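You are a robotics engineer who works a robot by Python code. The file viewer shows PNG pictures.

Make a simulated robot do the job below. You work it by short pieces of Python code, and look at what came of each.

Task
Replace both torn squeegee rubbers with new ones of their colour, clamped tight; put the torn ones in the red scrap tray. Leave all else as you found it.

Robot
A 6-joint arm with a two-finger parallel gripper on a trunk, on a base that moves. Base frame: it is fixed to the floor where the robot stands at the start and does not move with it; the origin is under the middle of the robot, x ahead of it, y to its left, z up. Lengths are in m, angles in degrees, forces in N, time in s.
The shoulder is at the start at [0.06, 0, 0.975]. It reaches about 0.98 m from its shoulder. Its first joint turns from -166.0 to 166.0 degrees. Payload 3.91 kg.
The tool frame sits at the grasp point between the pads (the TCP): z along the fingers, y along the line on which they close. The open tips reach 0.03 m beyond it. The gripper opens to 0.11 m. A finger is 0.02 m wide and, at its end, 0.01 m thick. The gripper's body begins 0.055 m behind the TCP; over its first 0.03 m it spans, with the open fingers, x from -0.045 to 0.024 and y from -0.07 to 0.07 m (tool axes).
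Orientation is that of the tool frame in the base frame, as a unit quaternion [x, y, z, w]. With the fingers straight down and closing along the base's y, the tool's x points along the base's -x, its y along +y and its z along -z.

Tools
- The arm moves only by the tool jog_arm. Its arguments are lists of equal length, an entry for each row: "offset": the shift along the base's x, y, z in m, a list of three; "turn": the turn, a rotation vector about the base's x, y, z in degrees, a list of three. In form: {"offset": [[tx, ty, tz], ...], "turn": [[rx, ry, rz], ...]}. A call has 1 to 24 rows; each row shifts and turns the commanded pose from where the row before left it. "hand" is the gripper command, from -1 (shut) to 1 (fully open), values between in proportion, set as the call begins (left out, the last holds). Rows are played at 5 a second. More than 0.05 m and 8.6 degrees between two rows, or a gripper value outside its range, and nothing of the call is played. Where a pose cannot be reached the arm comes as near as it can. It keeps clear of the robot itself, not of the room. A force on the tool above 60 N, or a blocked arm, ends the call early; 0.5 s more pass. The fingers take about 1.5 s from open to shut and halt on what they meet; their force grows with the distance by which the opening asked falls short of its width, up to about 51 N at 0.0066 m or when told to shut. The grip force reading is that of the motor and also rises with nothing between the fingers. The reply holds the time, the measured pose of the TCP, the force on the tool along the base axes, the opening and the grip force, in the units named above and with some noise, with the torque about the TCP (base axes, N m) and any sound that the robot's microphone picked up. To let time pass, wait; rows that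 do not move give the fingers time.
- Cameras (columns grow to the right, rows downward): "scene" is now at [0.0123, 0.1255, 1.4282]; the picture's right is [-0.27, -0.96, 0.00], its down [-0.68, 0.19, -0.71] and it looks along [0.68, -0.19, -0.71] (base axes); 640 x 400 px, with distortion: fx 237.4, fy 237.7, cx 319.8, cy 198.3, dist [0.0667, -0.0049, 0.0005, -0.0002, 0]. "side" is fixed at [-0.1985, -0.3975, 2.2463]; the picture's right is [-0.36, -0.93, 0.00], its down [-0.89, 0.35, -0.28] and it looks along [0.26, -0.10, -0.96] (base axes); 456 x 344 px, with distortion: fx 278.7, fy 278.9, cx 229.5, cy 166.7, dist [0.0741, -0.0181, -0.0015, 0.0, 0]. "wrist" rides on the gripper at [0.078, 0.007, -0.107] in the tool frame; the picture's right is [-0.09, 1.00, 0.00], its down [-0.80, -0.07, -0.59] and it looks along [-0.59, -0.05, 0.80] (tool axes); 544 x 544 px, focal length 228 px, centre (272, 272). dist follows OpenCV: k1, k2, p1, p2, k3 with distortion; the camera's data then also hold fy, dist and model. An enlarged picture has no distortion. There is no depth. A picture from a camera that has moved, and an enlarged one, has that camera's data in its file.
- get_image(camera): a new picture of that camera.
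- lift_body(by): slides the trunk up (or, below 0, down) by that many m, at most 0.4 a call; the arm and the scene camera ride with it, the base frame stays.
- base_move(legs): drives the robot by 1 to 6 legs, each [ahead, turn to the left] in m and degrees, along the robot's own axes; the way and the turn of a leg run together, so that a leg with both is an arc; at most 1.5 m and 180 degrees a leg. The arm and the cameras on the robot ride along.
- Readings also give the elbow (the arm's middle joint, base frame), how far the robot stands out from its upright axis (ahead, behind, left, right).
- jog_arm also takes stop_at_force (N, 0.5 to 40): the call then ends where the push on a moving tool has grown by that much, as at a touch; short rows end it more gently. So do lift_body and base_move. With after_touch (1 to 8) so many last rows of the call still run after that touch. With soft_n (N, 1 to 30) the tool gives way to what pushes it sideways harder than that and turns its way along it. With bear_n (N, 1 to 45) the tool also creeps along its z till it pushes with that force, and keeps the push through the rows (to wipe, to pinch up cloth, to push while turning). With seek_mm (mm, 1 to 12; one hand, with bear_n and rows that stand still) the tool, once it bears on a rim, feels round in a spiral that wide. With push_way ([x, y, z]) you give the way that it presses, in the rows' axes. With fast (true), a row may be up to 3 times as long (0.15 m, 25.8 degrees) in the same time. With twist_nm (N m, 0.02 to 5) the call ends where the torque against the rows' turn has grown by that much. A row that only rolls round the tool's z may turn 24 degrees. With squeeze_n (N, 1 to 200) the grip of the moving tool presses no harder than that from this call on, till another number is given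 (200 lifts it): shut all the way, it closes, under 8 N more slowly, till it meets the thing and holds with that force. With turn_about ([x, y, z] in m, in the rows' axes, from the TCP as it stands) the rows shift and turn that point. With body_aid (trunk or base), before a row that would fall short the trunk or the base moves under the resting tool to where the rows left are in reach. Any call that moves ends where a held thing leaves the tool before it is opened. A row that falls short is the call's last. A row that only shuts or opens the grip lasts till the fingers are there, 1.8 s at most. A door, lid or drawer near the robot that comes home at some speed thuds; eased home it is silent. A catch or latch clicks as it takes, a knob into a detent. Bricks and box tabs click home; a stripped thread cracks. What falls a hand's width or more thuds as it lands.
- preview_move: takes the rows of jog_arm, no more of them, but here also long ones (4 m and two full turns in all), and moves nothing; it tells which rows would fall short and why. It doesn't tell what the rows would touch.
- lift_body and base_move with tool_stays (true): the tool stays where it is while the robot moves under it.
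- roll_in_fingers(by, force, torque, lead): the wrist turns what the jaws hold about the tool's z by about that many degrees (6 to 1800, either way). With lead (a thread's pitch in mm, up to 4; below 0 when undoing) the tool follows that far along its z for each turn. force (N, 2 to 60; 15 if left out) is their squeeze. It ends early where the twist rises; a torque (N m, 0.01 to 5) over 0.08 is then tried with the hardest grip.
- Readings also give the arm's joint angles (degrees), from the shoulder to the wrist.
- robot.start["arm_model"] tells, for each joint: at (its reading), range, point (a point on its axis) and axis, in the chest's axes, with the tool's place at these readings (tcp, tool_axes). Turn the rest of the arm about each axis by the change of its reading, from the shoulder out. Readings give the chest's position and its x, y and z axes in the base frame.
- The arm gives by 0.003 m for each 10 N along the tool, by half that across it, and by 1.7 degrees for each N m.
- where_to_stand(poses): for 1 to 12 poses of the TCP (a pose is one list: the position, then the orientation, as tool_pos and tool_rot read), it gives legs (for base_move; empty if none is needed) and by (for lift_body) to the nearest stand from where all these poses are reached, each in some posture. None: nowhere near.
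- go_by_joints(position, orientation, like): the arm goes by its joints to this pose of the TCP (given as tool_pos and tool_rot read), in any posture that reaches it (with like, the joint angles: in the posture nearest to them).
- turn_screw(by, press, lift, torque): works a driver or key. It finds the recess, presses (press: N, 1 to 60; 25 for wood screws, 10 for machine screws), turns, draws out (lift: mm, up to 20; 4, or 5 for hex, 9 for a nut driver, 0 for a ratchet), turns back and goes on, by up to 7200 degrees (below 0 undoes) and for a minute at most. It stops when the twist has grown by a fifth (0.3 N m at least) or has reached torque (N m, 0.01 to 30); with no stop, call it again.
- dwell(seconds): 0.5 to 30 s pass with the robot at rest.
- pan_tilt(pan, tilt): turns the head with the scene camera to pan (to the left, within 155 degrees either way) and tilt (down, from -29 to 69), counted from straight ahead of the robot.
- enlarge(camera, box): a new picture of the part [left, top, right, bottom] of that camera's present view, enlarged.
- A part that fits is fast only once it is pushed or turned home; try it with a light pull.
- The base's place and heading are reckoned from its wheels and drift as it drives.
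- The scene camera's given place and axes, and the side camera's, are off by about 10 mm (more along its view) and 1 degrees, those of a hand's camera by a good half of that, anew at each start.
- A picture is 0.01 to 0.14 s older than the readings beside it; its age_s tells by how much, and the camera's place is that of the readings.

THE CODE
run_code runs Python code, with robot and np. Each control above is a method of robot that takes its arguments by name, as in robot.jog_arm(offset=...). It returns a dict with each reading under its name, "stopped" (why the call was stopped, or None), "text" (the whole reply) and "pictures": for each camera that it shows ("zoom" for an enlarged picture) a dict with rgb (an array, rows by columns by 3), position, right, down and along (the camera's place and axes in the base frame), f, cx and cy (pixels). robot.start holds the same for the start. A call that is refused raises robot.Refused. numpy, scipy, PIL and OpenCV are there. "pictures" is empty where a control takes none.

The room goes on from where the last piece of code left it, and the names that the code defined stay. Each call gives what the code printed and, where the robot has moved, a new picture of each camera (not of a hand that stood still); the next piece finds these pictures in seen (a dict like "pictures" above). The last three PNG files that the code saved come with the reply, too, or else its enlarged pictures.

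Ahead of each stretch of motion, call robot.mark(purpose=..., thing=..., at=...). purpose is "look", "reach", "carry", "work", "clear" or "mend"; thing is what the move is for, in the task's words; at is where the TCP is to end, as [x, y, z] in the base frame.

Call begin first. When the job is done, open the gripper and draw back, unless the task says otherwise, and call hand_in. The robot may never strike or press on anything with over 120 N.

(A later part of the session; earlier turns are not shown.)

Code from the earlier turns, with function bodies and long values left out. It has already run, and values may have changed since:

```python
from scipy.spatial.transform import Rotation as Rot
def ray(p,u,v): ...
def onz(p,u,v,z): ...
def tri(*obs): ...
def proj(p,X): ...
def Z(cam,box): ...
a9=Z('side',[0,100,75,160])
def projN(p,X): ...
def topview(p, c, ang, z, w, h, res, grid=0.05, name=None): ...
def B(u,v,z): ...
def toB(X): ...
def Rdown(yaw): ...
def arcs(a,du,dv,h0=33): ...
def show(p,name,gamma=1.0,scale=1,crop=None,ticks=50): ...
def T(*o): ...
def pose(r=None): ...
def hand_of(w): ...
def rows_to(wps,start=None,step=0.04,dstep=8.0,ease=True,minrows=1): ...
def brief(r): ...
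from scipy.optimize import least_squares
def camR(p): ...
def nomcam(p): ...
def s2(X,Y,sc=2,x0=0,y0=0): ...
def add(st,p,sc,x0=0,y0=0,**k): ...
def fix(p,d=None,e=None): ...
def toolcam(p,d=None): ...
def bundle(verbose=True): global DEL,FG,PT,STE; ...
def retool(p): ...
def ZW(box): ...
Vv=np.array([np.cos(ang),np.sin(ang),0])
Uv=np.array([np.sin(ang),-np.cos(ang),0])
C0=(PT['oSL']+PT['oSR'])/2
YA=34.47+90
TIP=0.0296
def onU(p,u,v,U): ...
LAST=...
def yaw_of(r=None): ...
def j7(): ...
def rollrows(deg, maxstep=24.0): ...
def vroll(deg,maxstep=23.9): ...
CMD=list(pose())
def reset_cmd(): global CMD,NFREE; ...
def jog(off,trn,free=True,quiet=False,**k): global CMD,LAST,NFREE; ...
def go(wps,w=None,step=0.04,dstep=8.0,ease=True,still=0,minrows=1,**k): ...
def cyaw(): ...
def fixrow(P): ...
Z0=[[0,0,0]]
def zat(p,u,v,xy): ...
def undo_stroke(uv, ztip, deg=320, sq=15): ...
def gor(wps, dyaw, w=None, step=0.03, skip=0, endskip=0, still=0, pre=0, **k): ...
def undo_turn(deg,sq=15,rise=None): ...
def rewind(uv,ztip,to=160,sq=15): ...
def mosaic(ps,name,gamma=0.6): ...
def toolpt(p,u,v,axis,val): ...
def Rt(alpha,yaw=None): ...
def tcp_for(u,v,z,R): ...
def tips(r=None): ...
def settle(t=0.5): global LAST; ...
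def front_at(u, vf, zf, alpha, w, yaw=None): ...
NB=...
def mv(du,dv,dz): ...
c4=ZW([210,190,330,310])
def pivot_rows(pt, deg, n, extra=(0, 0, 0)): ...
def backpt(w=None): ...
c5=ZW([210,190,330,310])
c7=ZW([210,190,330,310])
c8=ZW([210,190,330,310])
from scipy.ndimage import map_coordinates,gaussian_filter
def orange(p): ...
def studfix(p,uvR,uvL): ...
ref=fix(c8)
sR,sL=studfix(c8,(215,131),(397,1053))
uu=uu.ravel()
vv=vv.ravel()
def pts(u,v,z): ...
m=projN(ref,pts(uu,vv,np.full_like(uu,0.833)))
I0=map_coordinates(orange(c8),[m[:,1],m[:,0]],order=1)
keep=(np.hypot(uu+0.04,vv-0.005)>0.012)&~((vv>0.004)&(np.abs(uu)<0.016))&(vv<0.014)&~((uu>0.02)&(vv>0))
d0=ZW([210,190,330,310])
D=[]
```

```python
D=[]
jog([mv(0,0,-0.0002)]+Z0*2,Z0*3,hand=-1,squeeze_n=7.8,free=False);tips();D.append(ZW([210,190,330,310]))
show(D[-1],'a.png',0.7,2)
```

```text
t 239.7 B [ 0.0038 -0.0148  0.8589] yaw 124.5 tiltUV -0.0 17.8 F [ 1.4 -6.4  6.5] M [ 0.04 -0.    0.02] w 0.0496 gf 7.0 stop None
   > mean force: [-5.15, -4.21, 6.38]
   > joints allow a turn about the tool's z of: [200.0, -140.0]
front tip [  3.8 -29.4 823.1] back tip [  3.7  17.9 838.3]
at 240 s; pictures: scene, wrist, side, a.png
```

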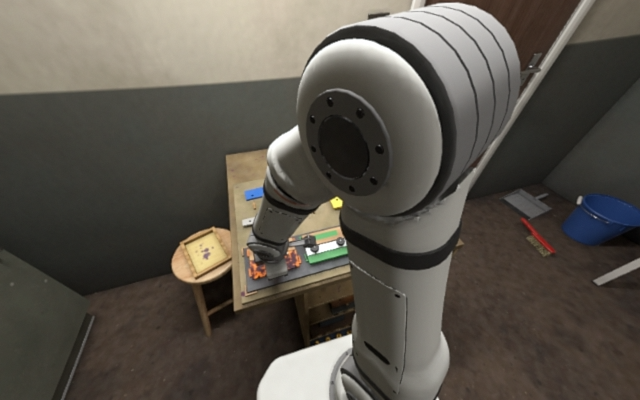

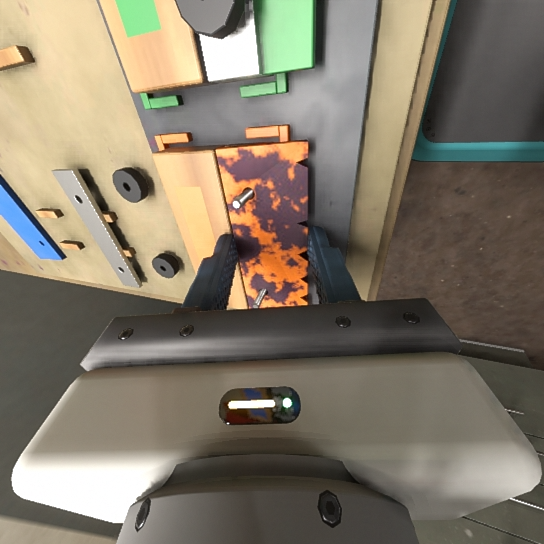

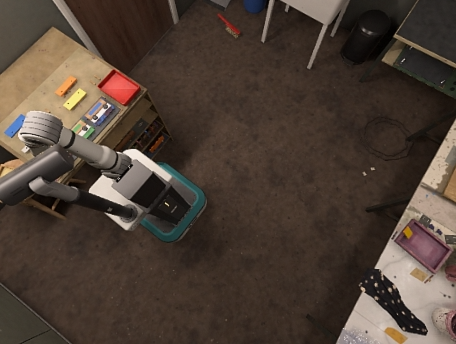

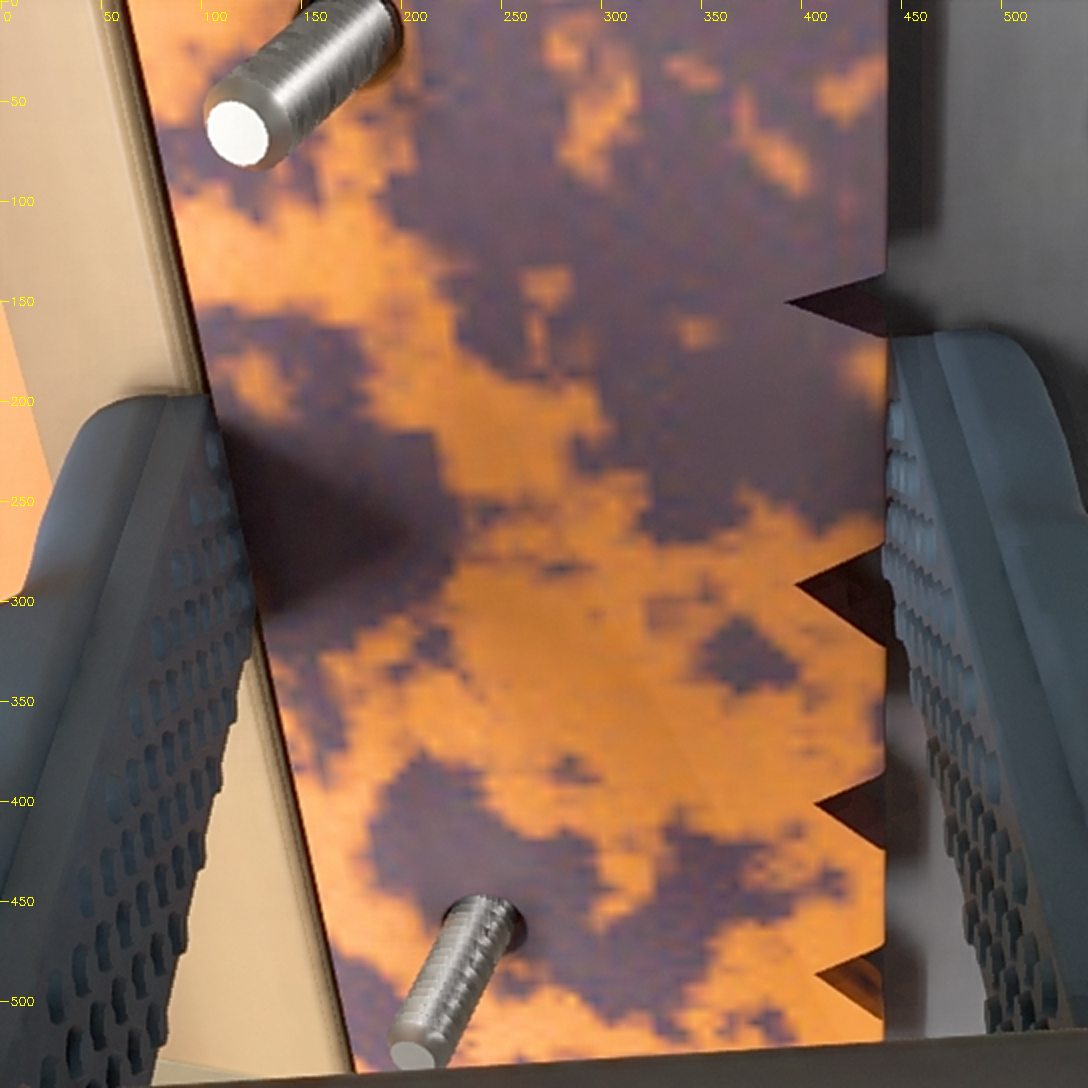

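```python
p,R=pose();sR_,sL_=studfix(D[-1],(238,133),(412,1057));print(sR_,sL_)
vs=(sR_[1]+sL_[1])/2;us=(sR_[0]+sL_[0])/2
Hloc=R.inv().apply(B(us,vs,0.8328)-p);print(Hloc)
def hole_at(u,v,z,alpha,yaw=None):
    R=Rt(alpha,yaw);return B(u,v,z)-R.apply(Hloc),R
robot.mark(purpose='carry',thing='torn orange rubber',at=list(B(0.52,0.02,0.86)))
go([hole_at(us-0.0003,vs-0.0008,0.8335,16),hole_at(us-0.0005,vs-0.0012,0.8385,4),hole_at(us-0.0005,vs-0.0012,0.843,3.5)],step=0.003,dstep=3.5,ease=False,still=2,free=False);tips()
d1=ZW([190,100,380,320]);show(d1,'a.png',0.7,2)
```

```text
[0.0398 0.004  0.8533] [-0.0398  0.0041  0.8533]
[-0.0038 -0.01    0.0306]
t 241.8 B [ 0.0039 -0.0084  0.8714] yaw 124.7 tiltUV -0.1 3.7 F [ 0.7 -1.1 -0.6] M [ 0.01 -0.02  0.03] w 0.0496 gf 7.2 stop None
   > mean force: [-0.01, -0.13, -0.28]
   > joints allow a turn about the tool's z of: [230.0, -110.0]
front tip [  3.9 -31.3 840.3] back tip [  3.7  18.2 843.5]
at 242 s; pictures: scene, wrist, side, a.png
```

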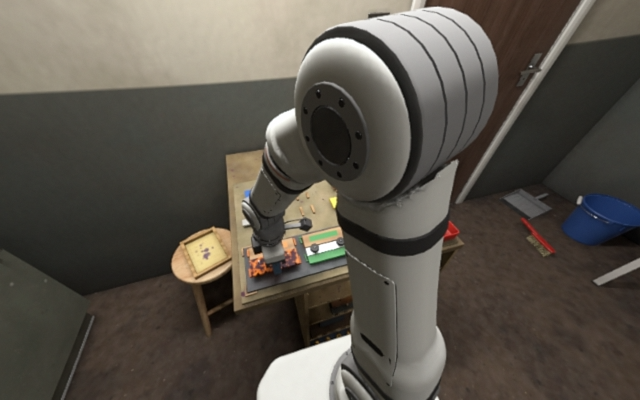

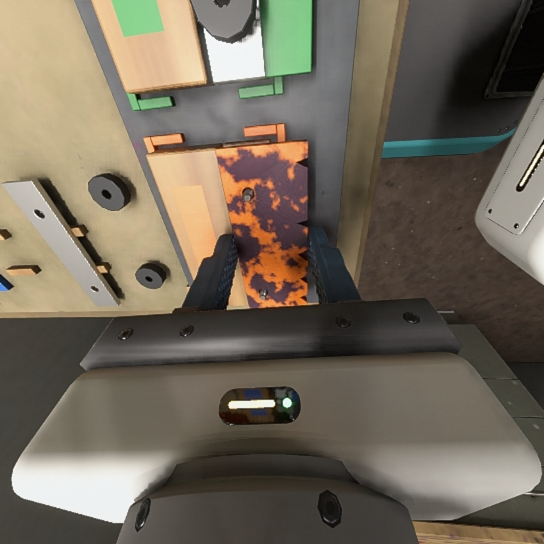

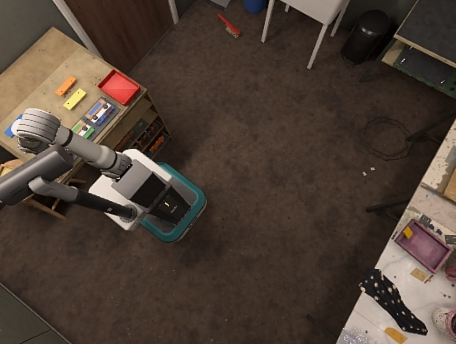

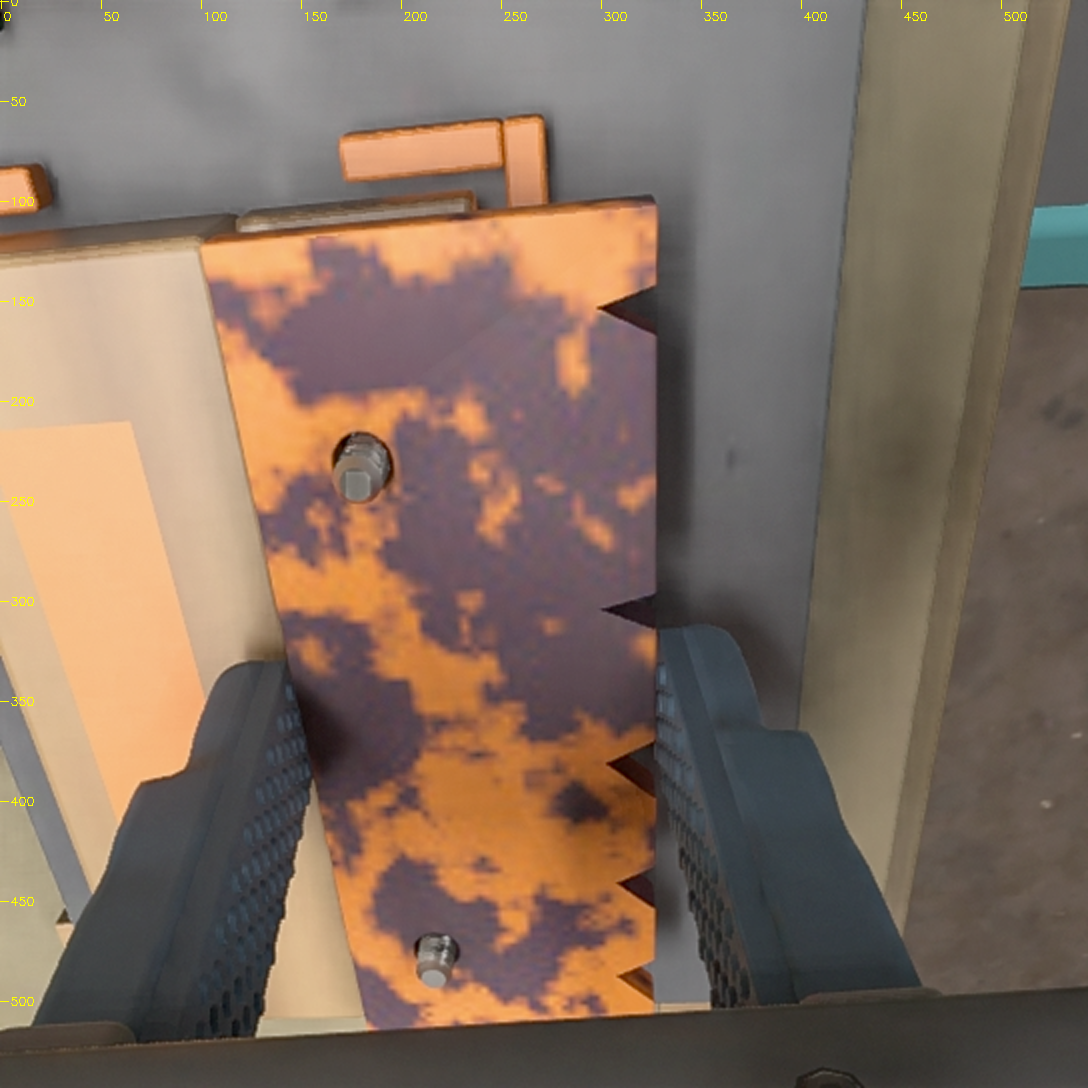

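```python
sA=Z('side',[55,60,150,130]);show(sA,'a.png',0.8,2.4)
```

```text
at 242 s; pictures: a.png
```

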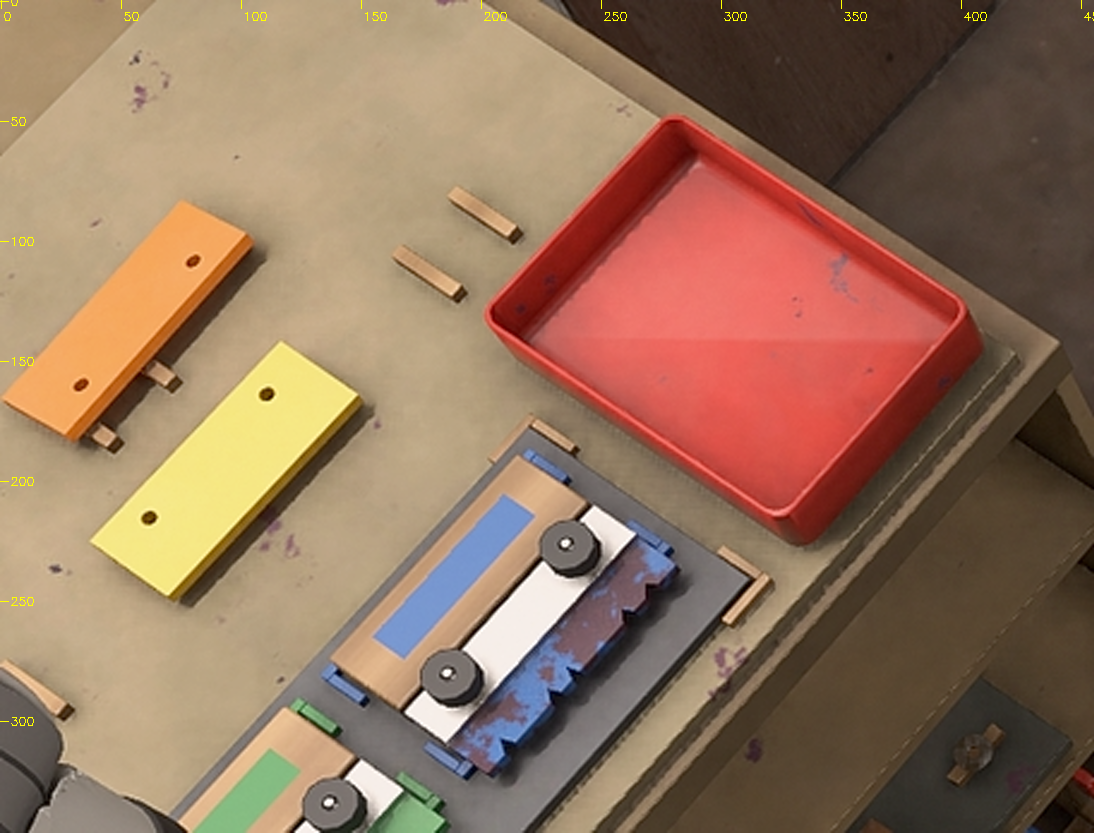

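```python
KS=[(a9,(88,189),NB['hL']),(a9,(147,122),NB['hR']),(a9,(364,295),(0.0399,0,0.8533)),(sA,s2(405,708,2.4),(0.2508,0.0134,0.838)),(sA,s2(446,742,2.4),(0.2508,-0.012,0.838)),(a9,(42,193),NB['BL']),(a9,(181,110),NB['FR'])]
def rs(d): return np.r_[np.concatenate([(proj(fix(p,d),B(*X))-uv) for p,uv,X in KS]),d[:3]/0.015,d[3:]/0.02]
DS=least_squares(rs,np.zeros(6),x_scale=0.01).x;print(DS,rs(DS))
q=fix(sA,DS)
def sp(uv,z): return np.round(toB(onz(q,*s2(*uv,2.4),z))*1000,1)
print('blue studs',sp((447,674),0.8533),sp((566,544),0.8533))
b=onz(q,*s2(803,545,2.4),0.8095);zr=zat(q,*s2(782,518,2.4),b);print('tray rim z',zr)
print('tray rim',[sp(uv,zr) for uv in [(484,314),(674,113),(969,304),(782,520)]])
print('orange',[sp(uv,z) for uv,z in [((3,401),0.816),((183,201),0.816),((250,235),0.828),((70,436),0.828),((81,385),0.8245),((193,261),0.8245)]])
print('yellow',[sp(uv,0.8243) for uv in [(91,541),(282,341),(359,395),(170,596)]])
print('rests',[sp(uv,0.8175) for uv in [(398,251),(456,292),(453,193),(512,233),(108,440),(168,380)]])
```

```text
[-0.0103  0.0088  0.0085 -0.0027  0.0013 -0.0061] [ 1.416   0.9043  0.9777  0.079  -0.7666 -0.7599  0.5428  1.718   0.7297
 -0.3955  0.8881  0.1488 -3.6401 -1.436  -0.6839  0.59    0.5647 -0.1363
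  0.0625 -0.3073]
blue studs [274.    0.4 853.3] [354.3  -0.1 853.3]
tray rim z 0.8362071797235209
tray rim [array([426.6, 125.5, 836.2]), array([562.1, 124.4, 836.2]), array([562.4, -60.9, 836.2]), array([424. , -62.6, 836.2])]
orange [array([264.3, 298.6, 816. ]), array([394.1, 304.3, 816. ]), array([396.4, 253.8, 828. ]), array([267.6, 248.6, 828. ]), array([290.8, 266.5, 824.5]), array([370.9, 269.6, 824.5])]
yellow [array([233.2, 204.8, 824.3]), array([363. , 204.4, 824.3]), array([362.4, 154.2, 824.3]), array([233.3, 154.4, 824.3])]
rests [array([432.8, 197.9, 817.5]), array([431.9, 159.4, 817.5]), array([472.2, 197.8, 817.5]), array([471.9, 159.1, 817.5]), array([277.4, 241.4, 817.5]), array([317.4, 240.3, 817.5])]
at 242 s; pictures: none, as the robot has not moved
```

```python
def Rtool(alpha,yaw): return Rot.from_euler('z',yaw-YA,degrees=True)*Rt(alpha)
Rq=Rtool(3.5,YA-90)
robot.mark(purpose='carry',thing='torn orange rubber',at=list(tcp_for(0.518,0.03,0.816,Rq)))
go([hole_at(us-0.0005,vs-0.0012,0.862,3.5)],step=0.008,quiet=True)
go([(tcp_for(0.015,-0.004,0.885,Rt(3.5)),Rt(3.5)),(tcp_for(0.46,0.03,0.89,Rtool(3.5,YA-82)),Rtool(3.5,YA-82)),(tcp_for(0.517,0.03,0.875,Rq),Rq),(tcp_for(0.517,0.03,0.85,Rq),Rq)],step=0.028,still=1)
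e1=ZW([130,40,430,340]);show(e1,'a.png',0.7,2)
```

```text
t 247.5 B [0.5151 0.0301 0.8795] yaw 34.3 tiltUV 3.4 -0.2 F [ 0.4 -0.5 -0.5] M [-0.01 -0.02 -0.02] w 0.0496 gf 7.1 stop None
   > joints allow a turn about the tool's z of: [210.0, -130.0]
at 248 s; pictures: scene, wrist, side, a.png
```

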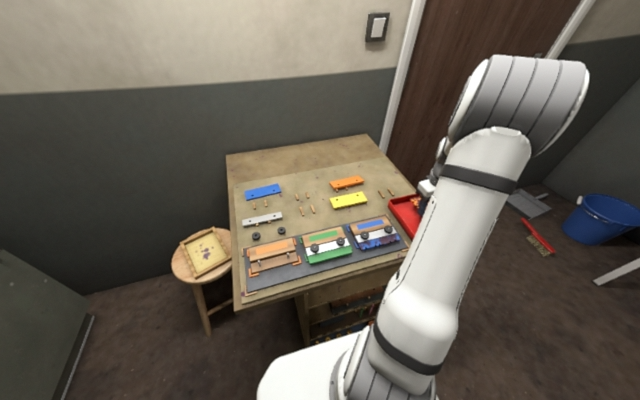

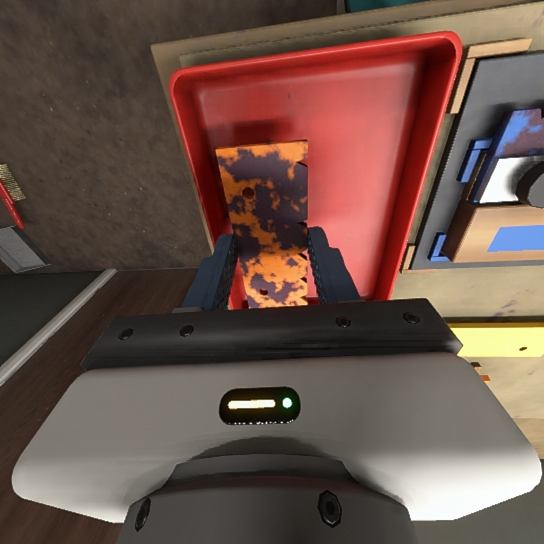

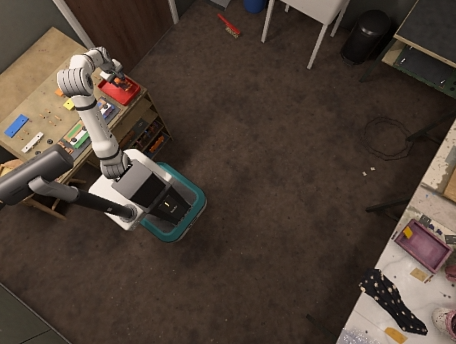

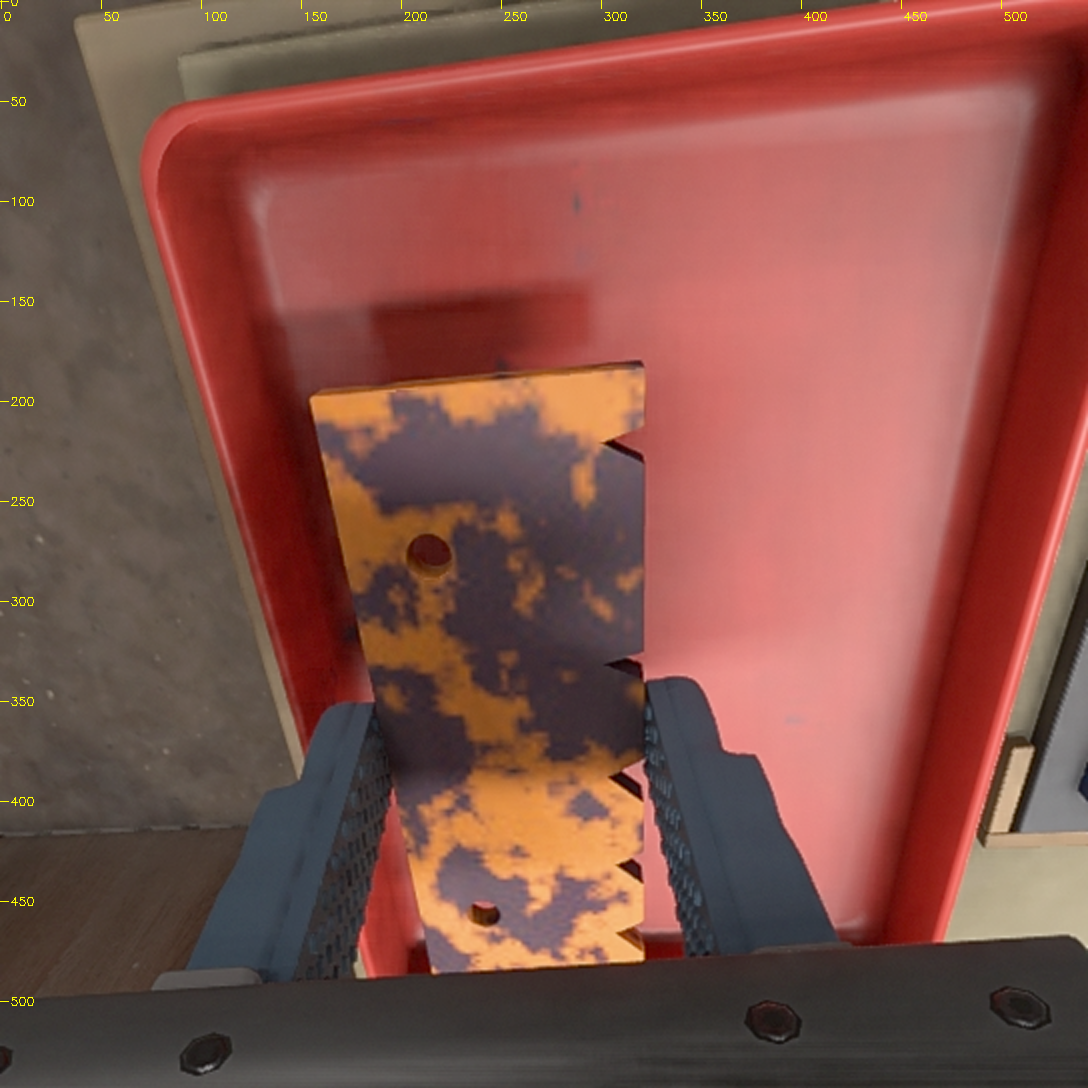

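```python
q=fix(e1)
print([np.round(toB(onz(q,*s2(*uv),0.836))*1000) for uv in [(165,220),(300,700),(400,75),(1080,500),(950,900)]])
sO=Z('scene',[322,168,372,200]);show(sO,'a.png',0.8,1.7)
sQ=Z('scene',[235,230,315,290]);show(sQ,'b.png',0.8,1.5)
```

```text
[array([564., -55., 836.]), array([563.,  26., 836.]), array([525., -68., 836.]), array([416.,  -3., 836.]), array([419.,  88., 836.])]
at 248 s; pictures: a.png, b.png
```

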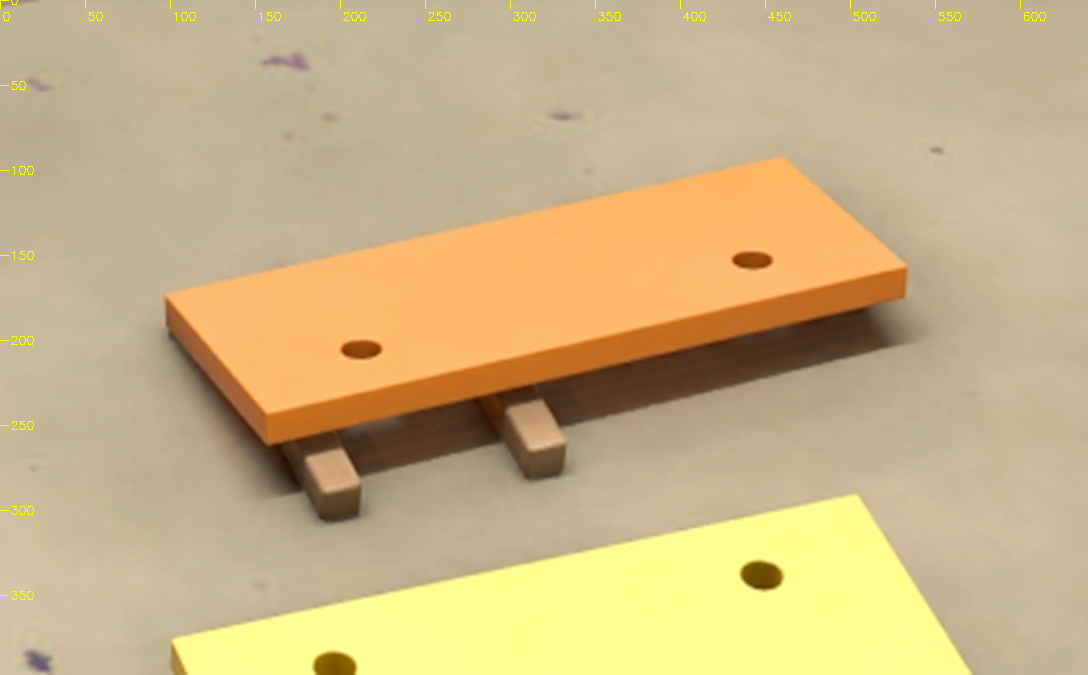

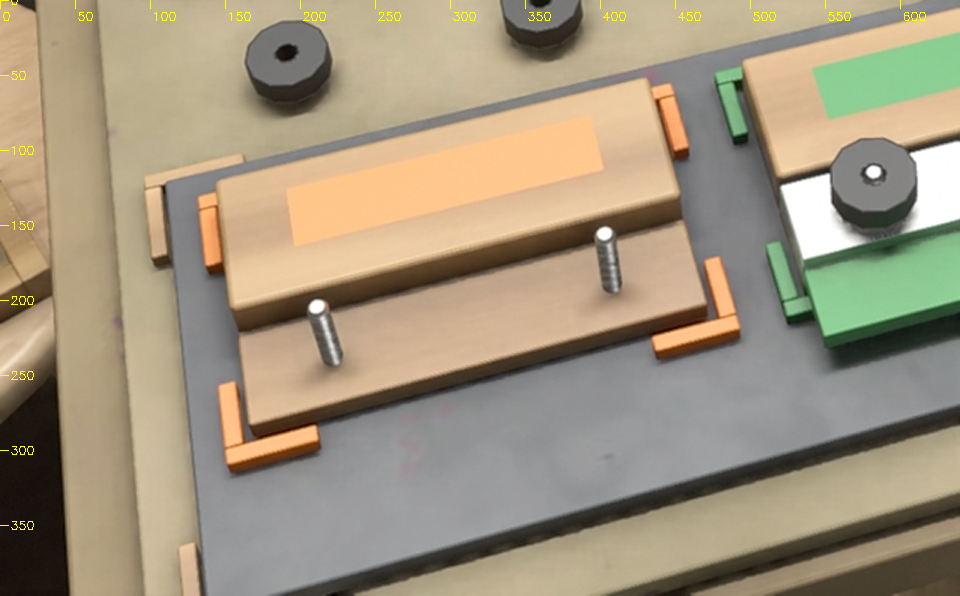

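```python
go([(tcp_for(0.519,0.03,0.821,Rq),Rq)],step=0.012,quiet=True)
go([(tcp_for(0.519,0.03,0.811,Rq),Rq)],step=0.002,ease=False,stop_at_force=2.2,free=False)
robot.mark(purpose='clear',thing='torn orange rubber',at=list(B(0.519,0.03,0.89)))
jog(Z0,Z0,hand=hand_of(0.057),free=False,quiet=True)
e2=ZW([130,40,430,340]);show(e2,'a.png',0.7,1.5)
def Rg(alpha,yaw):
    # lean alpha about the held strip's long axis (positive: fingers point toward the back), yaw of the camera's view
    ax=Rot.from_euler('z',((yaw-YA+90)%180)-90,degrees=True).apply(Uv)
    return Rot.from_rotvec(ax*np.radians(alpha))*Rdown(yaw)
Ro=Rg(-13.5,YA-180+2.4)
robot.mark(purpose='reach',thing='new orange rubber',at=list(tcp_for(0.3306,0.276,0.8185,Ro)))
go([(tcp_for(0.519,0.03,0.86,Rq),Rq)],step=0.02,quiet=True)
go([(tcp_for(0.47,0.12,0.88,Rdown(YA-120)),Rdown(YA-120)),(tcp_for(0.335,0.28,0.87,Ro),Ro),(tcp_for(0.3306,0.283,0.85,Ro),Ro)],w=0.066,step=0.035,still=3)
tips();print(LAST['joint angles'])
e3=ZW([170,70,400,320]);show(e3,'b.png',0.7,2)
```

```text
t 250.0 B [0.5169 0.0302 0.8461] yaw 34.4 tiltUV 3.5 -0.3 F [-0.9 -0.2 -0.4] M [-0.02  0.05  0.01] w 0.0496 gf 7.5 stop stopped in row 4: the force on the tool changed by as much as was asked; the commanded pose now lies on the row's line, as far along as the tool got
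   > joints allow a turn about the tool's z of: [210.0, -130.0]
   > stopped in row 4: the force on the tool changed by as much as was asked; the commanded pose now lies on the row's line, as far along as the tool got
t 255.1 B [0.3305 0.2914 0.8795] yaw -53.2 tiltUV 0.4 -13.4 F [-0.3  0.2  0.5] M [-0.02  0.02  0.02] w 0.0656 gf 0.1 stop None
   > mean force: [0.2, 0.02, -0.06]
   > joints allow a turn about the tool's z of: [100.0, -240.0]
front tip [332.1 252.7 858.3] back tip [329.5 316.4 843.1]
[14.2, 52.6, 0.0, 60.3, -4.1, 79.8, 73.0]
at 255 s; pictures: scene, wrist, side, a.png, b.png
```

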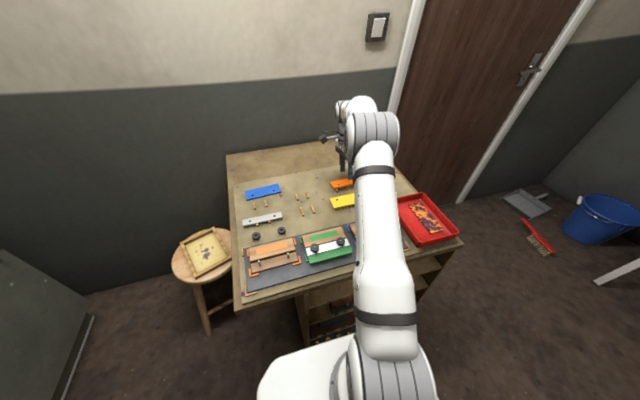

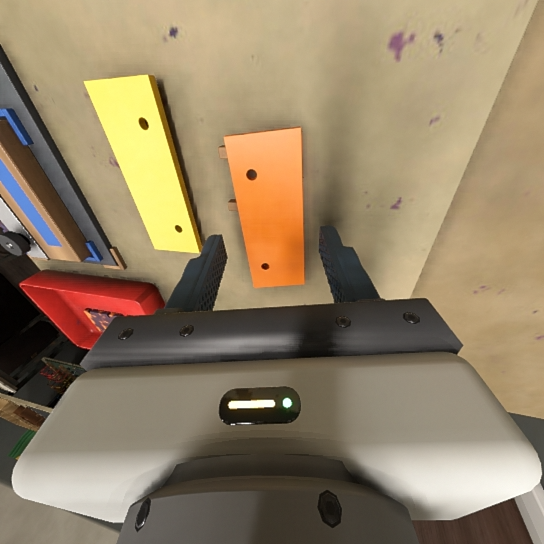

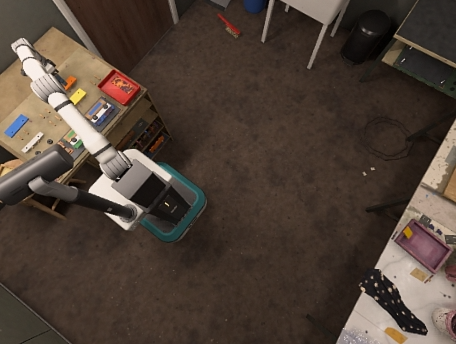

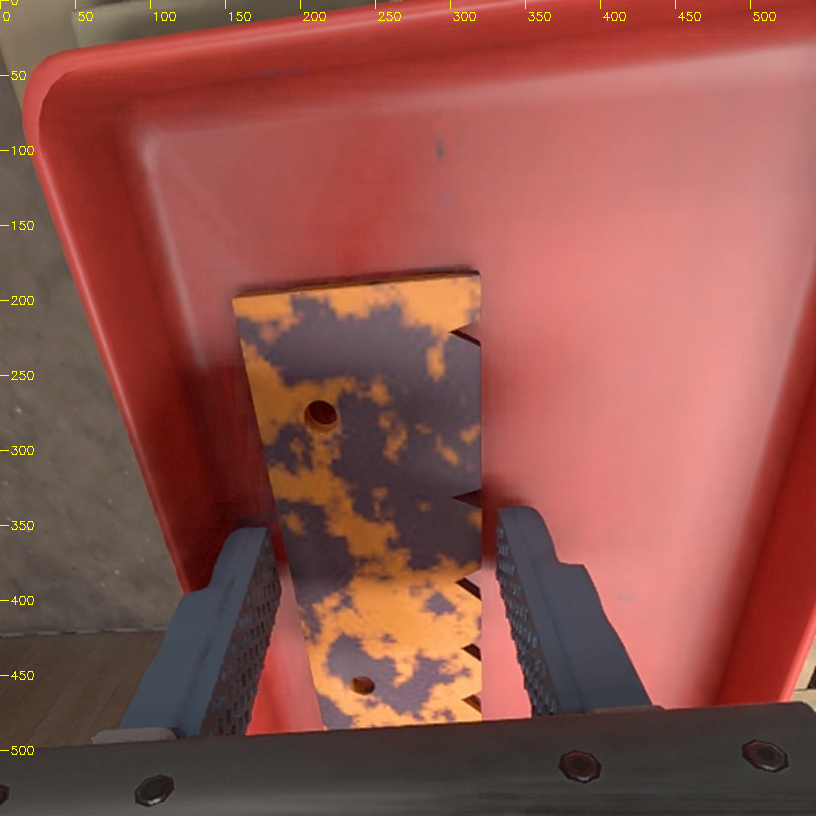

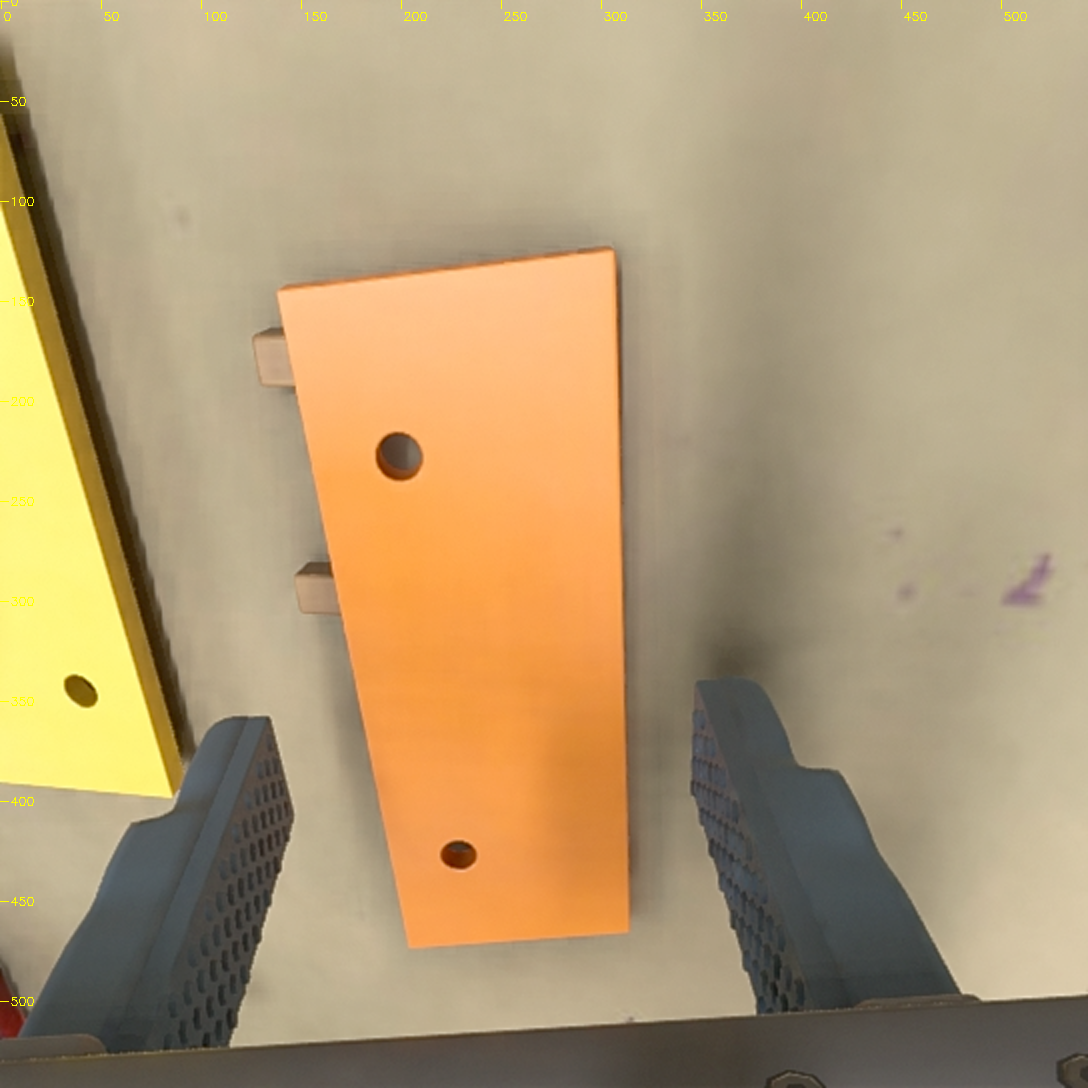

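```python
L2=0.0647;H2=0.0398
def fitpose(q,uvs,M,R0,t0,prior=None):
    M=np.array(M,float)
    def f(x):
        R=Rot.from_rotvec(x[3:])*R0
        r=(projN(q,R.apply(M)+x[:3])-np.array(uvs)).ravel()
        return r if prior is None else np.r_[r,prior(x[:3],R)]
    s=least_squares(f,np.r_[t0,0,0,0],x_scale=0.001)
    return s.x[:3],Rot.from_rotvec(s.x[3:])*R0,np.round(s.fun,1)
RB=Rot.from_matrix(np.stack([Uv,Vv,[0,0,1]],1))
# model axes: x along U, y along V, z up; origin between the holes on the top face; holes toward the front here
M=[(-L2,-0.0145,0),(-L2,0.0353,0),(L2,0.0353,0),(L2,-0.0145,0),(-H2,0,0),(H2,0,0)]
uv=[s2(*a) for a in [(278,291),(613,251),(629,932),(409,948),(399.5,456),(458.5,855)]]
t,R,res=fitpose(fix(e3),uv,M,RB,B(0.33,0.267,0.8245));print(toB(t),(RB.inv()*R).as_euler('xyz',degrees=True),res)
print([np.round(toB(t+R.apply(m))*1000,1) for m in M[:4]])
print([np.round(toB(onz(fix(e3),*s2(*a),0.8175))*1000,1) for a in [(253,337),(260,385),(295,573),(301,612)]])
tO,RO=t,R
```

```text
[0.3315 0.2681 0.8248] [-13.025    0.1528   2.9903] [-0.1  0.  -0.  -0.1  0.1  0.1 -0.3  0.2  0.2  0.2  0.1 -0.5]
[array([267.6, 250.6, 828.3]), array([265.1, 299.1, 817.1]), array([394.3, 305.8, 816.7]), array([396.9, 257.4, 827.9])]
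[array([275.3, 240.1, 817.5]), array([282.4, 239.9, 817.5]), array([314.7, 240.4, 817.5]), array([322.4, 240.2, 817.5])]
at 255 s; pictures: none, as the robot has not moved
```

```python
cen=tO+RO.apply([0,0.0104,-0.0038])
Ro=RO*RB.inv()*Rdown(YA-180)
P=cen-Ro.apply([0,0,TIP])
go([(P+Ro.apply([0,0,-0.012]),Ro),(P+Ro.apply([0,0,-0.004]),Ro)],w=0.058,step=0.012,quiet=True)
go([(P,Ro)],step=0.002,ease=False,still=1,stop_at_force=6);tips()
print('err',toB(pose()[0])-toB(P))
e4=ZW([170,70,400,320]);show(e4,'b.png',0.7,2)
```

```text
t 257.9 B [0.3306 0.2839 0.8483] yaw -52.6 tiltUV 0.7 -12.8 F [0.5 0.5 2.7] M [ 0.06 -0.02 -0.02] w 0.0584 gf 0.0 stop None
   > joints allow a turn about the tool's z of: [100.0, -240.0]
front tip [332.4 248.9 825.9] back tip [329.5 305.8 813. ]
err [-0.0001 -0.0002  0.0007]
at 258 s; pictures: scene, wrist, side, b.png
```

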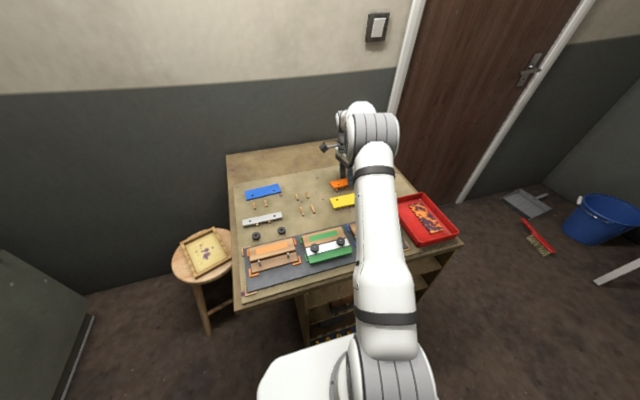

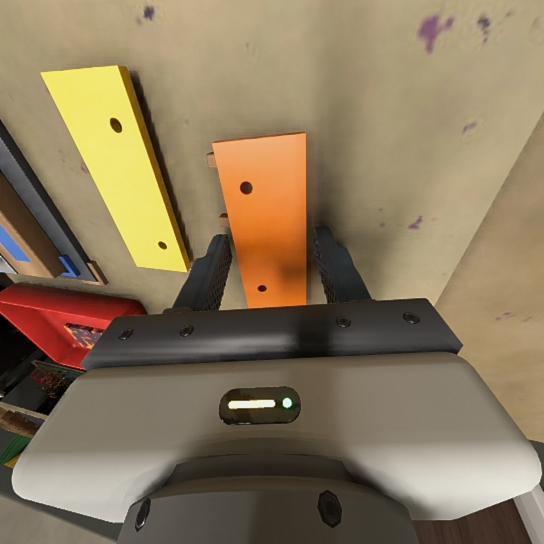

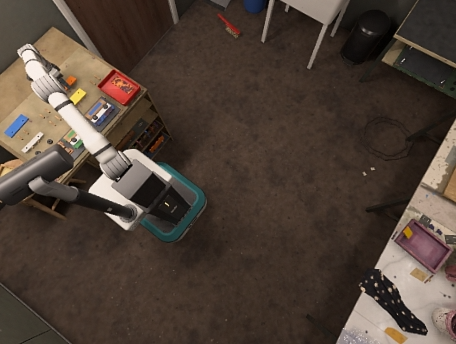

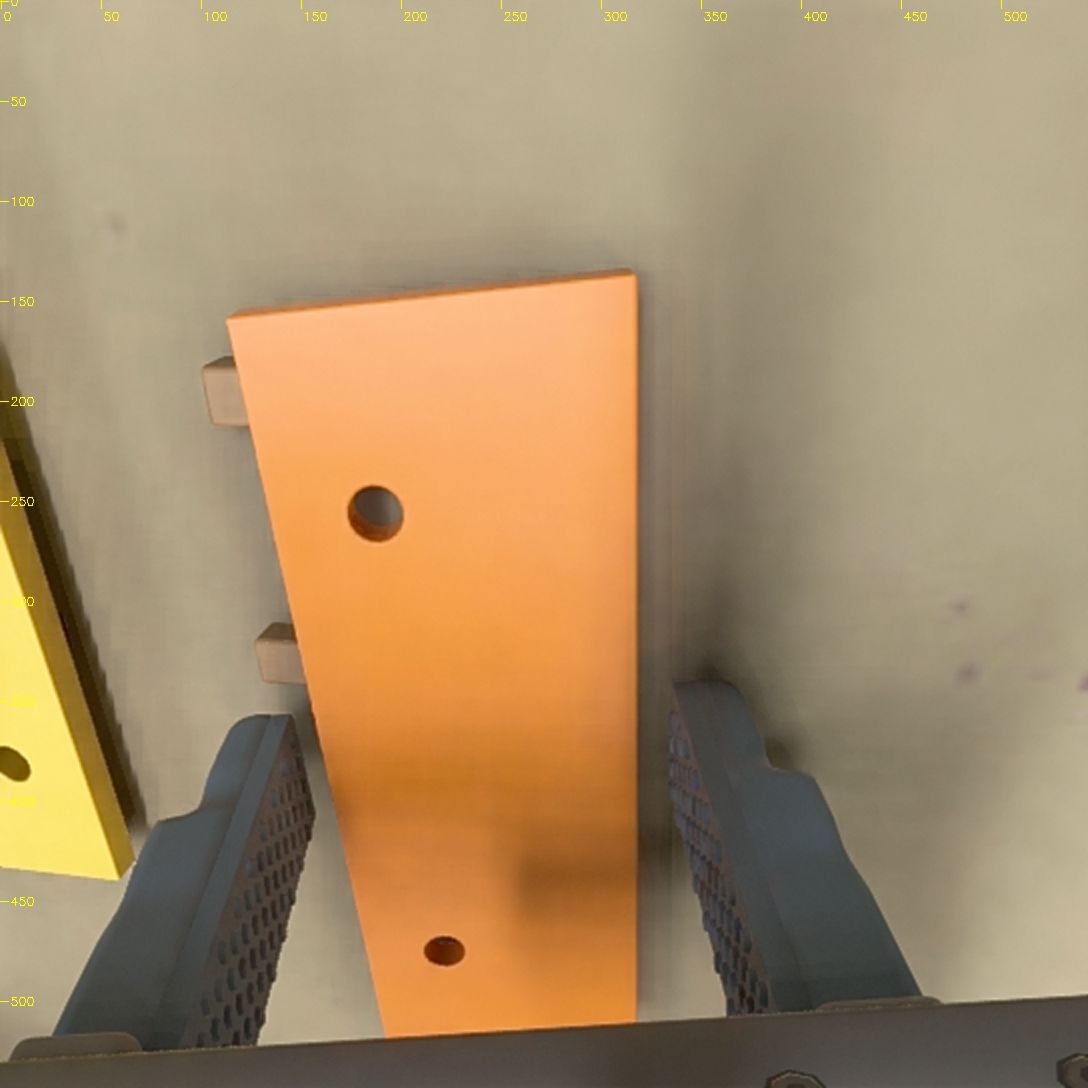

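```python
jog(Z0,Z0,hand=-1,squeeze_n=15,free=False)
robot.mark(purpose='carry',thing='new orange rubber',at=list(B(0,-0.008,0.868)))
go([(CMD[0]+[0,0,0.03],None)],step=0.012)
e5=ZW([170,70,400,320]);show(e5,'a.png',0.7,2)
```

```text
t 259.0 B [0.33   0.2853 0.8468] yaw -52.6 tiltUV 0.7 -13.2 F [-1.  -0.3  1. ] M [ 0.06 -0.07 -0.02] w 0.0492 gf 13.0 stop None
   > mean force: [0.24, 0.05, 1.96]
   > joints allow a turn about the tool's z of: [100.0, -240.0]
t 260.2 B [0.3301 0.284  0.8772] yaw -52.5 tiltUV 0.5 -13.1 F [-0.3  0.8 -0.5] M [-0.01 -0.03  0.  ] w 0.0492 gf 12.9 stop None
   > joints allow a turn about the tool's z of: [100.0, -240.0]
at 260 s; pictures: scene, wrist, side, a.png
```

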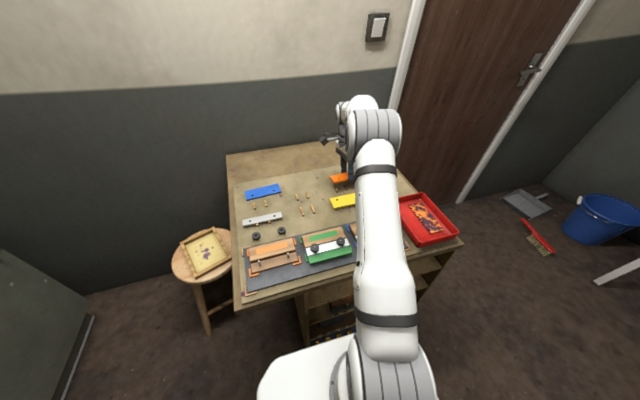

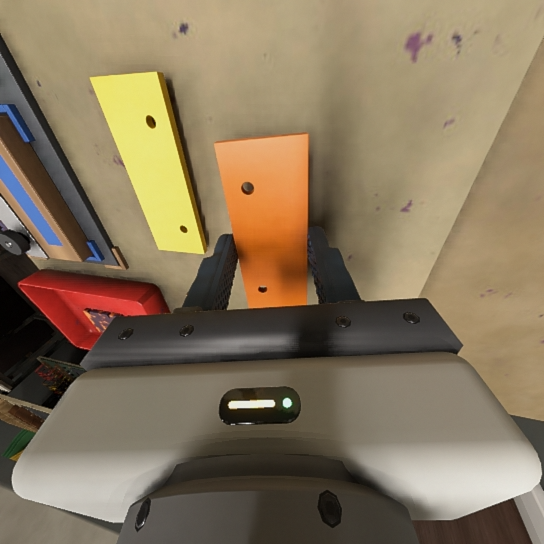

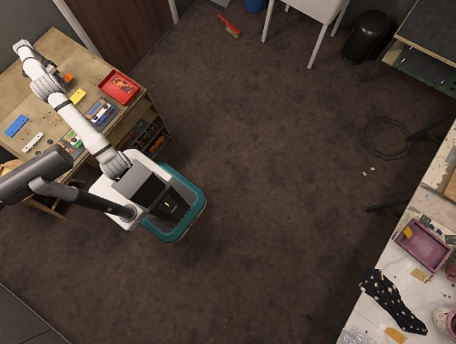

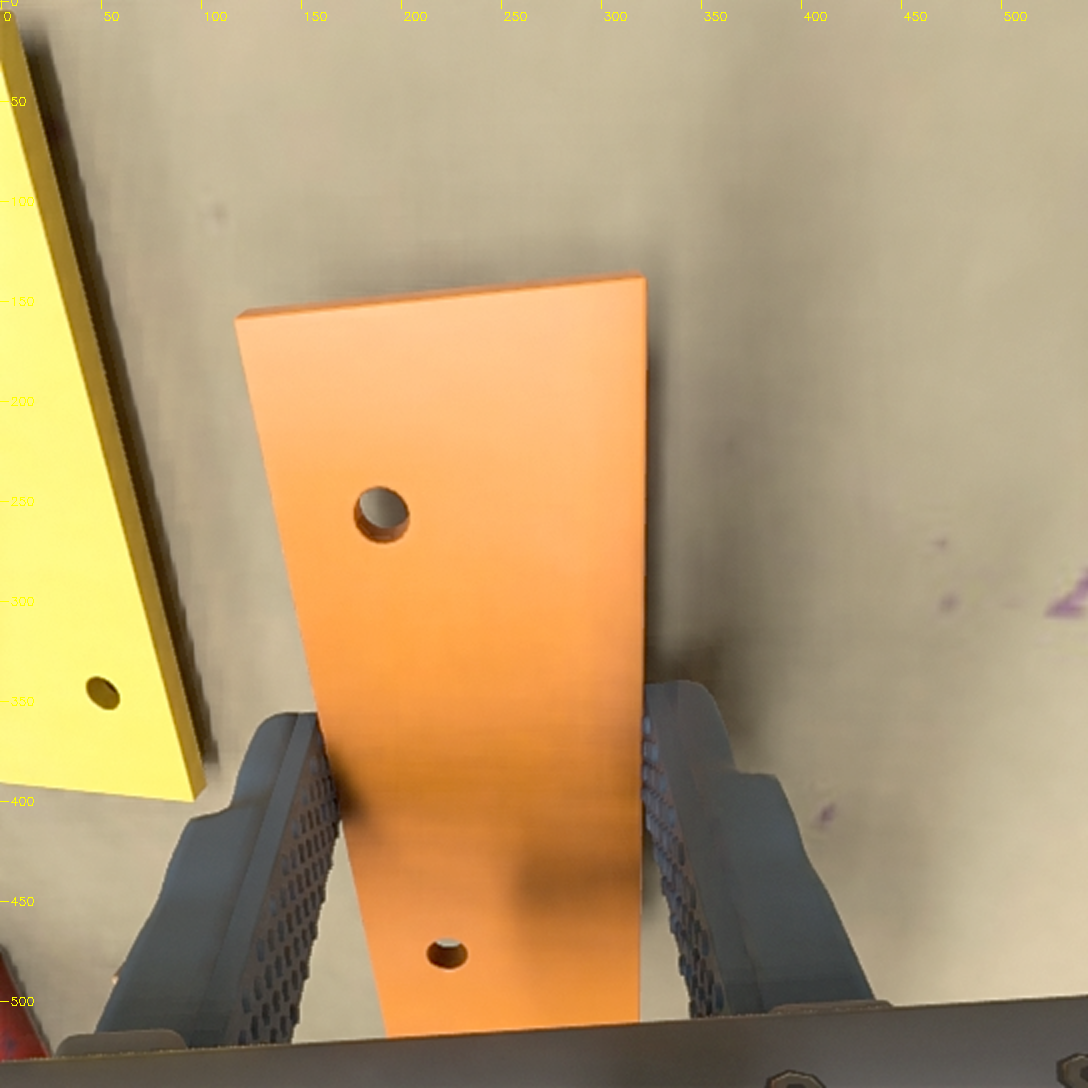

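```python
MP=[(L2,0.0145,0),(L2,-0.0353,0),(H2,0,0),(-H2,0,0)]
R0t=Rdown(YA).inv()*RB
def inhand(p,uvs,M,sc=2):
    t,R,res=fitpose(toolcam(p),[s2(*a,sc) for a in uvs],M,R0t,np.array([0,-0.01,0.026]),prior=lambda t,R:[(R0t.inv()*R).as_rotvec()[0]/0.01])
    print('in hand',t*1000,np.degrees((R0t.inv()*R).as_rotvec()),res);return t,R
hT,hR=inhand(e5,[(235,319),(646,279),(382,514),(447,953)],MP)
def place(u,v,z,yaw=0.0,tilt=0.0):
    Rw=Rot.from_euler('z',yaw,degrees=True)*RB*Rot.from_euler('x',tilt,degrees=True)
    R=Rw*hR.inv();return B(u,v,z)-R.apply(hT),R
q=fix(d1);SRo=toB(onz(q,*s2(357,484),0.8533));SLo=toB(onz(q,*s2(433,978),0.8533));print(SRo,SLo,toB(onz(q,*s2(545,115),0.8232)),toB(onz(q,*s2(131,422),0.8386)))
Pf,Rf=place(0,0.003,0.868)
go([(B(0.30,0.25,0.915),Rdown(YA-160)),(B(0.15,0.12,0.925),Rdown(YA-80)),(Pf+[0,0,0.02]+0.015*Vv,Rf),(Pf,Rf)],step=0.035,dstep=8.3,still=3)
e6=ZW([150,100,360,320]);show(e6,'a.png',0.7,2)
```

```text
in hand [  0.2257 -10.6549  26.205 ] [-0.0336 -0.4593 -0.4381] [-0.  -0.4 -0.3 -0.2  0.5  0.7 -0.2 -0.1 -0.1]
[0.0406 0.0036 0.8533] [-0.0384  0.0037  0.8533] [ 0.0728 -0.0195  0.8232] [0.0455 0.0344 0.8386]
t 266.1 B [ 0.0008 -0.0072  0.893 ] yaw 125.0 tiltUV -0.6 -0.1 F [-0.8  1.   0. ] M [-0.03 -0.01 -0.01] w 0.0492 gf 12.5 stop None
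   > mean force: [0.29, 0.02, -0.69]
   > joints allow a turn about the tool's z of: [240.0, -100.0]
at 266 s; pictures: scene, wrist, side, a.png
```

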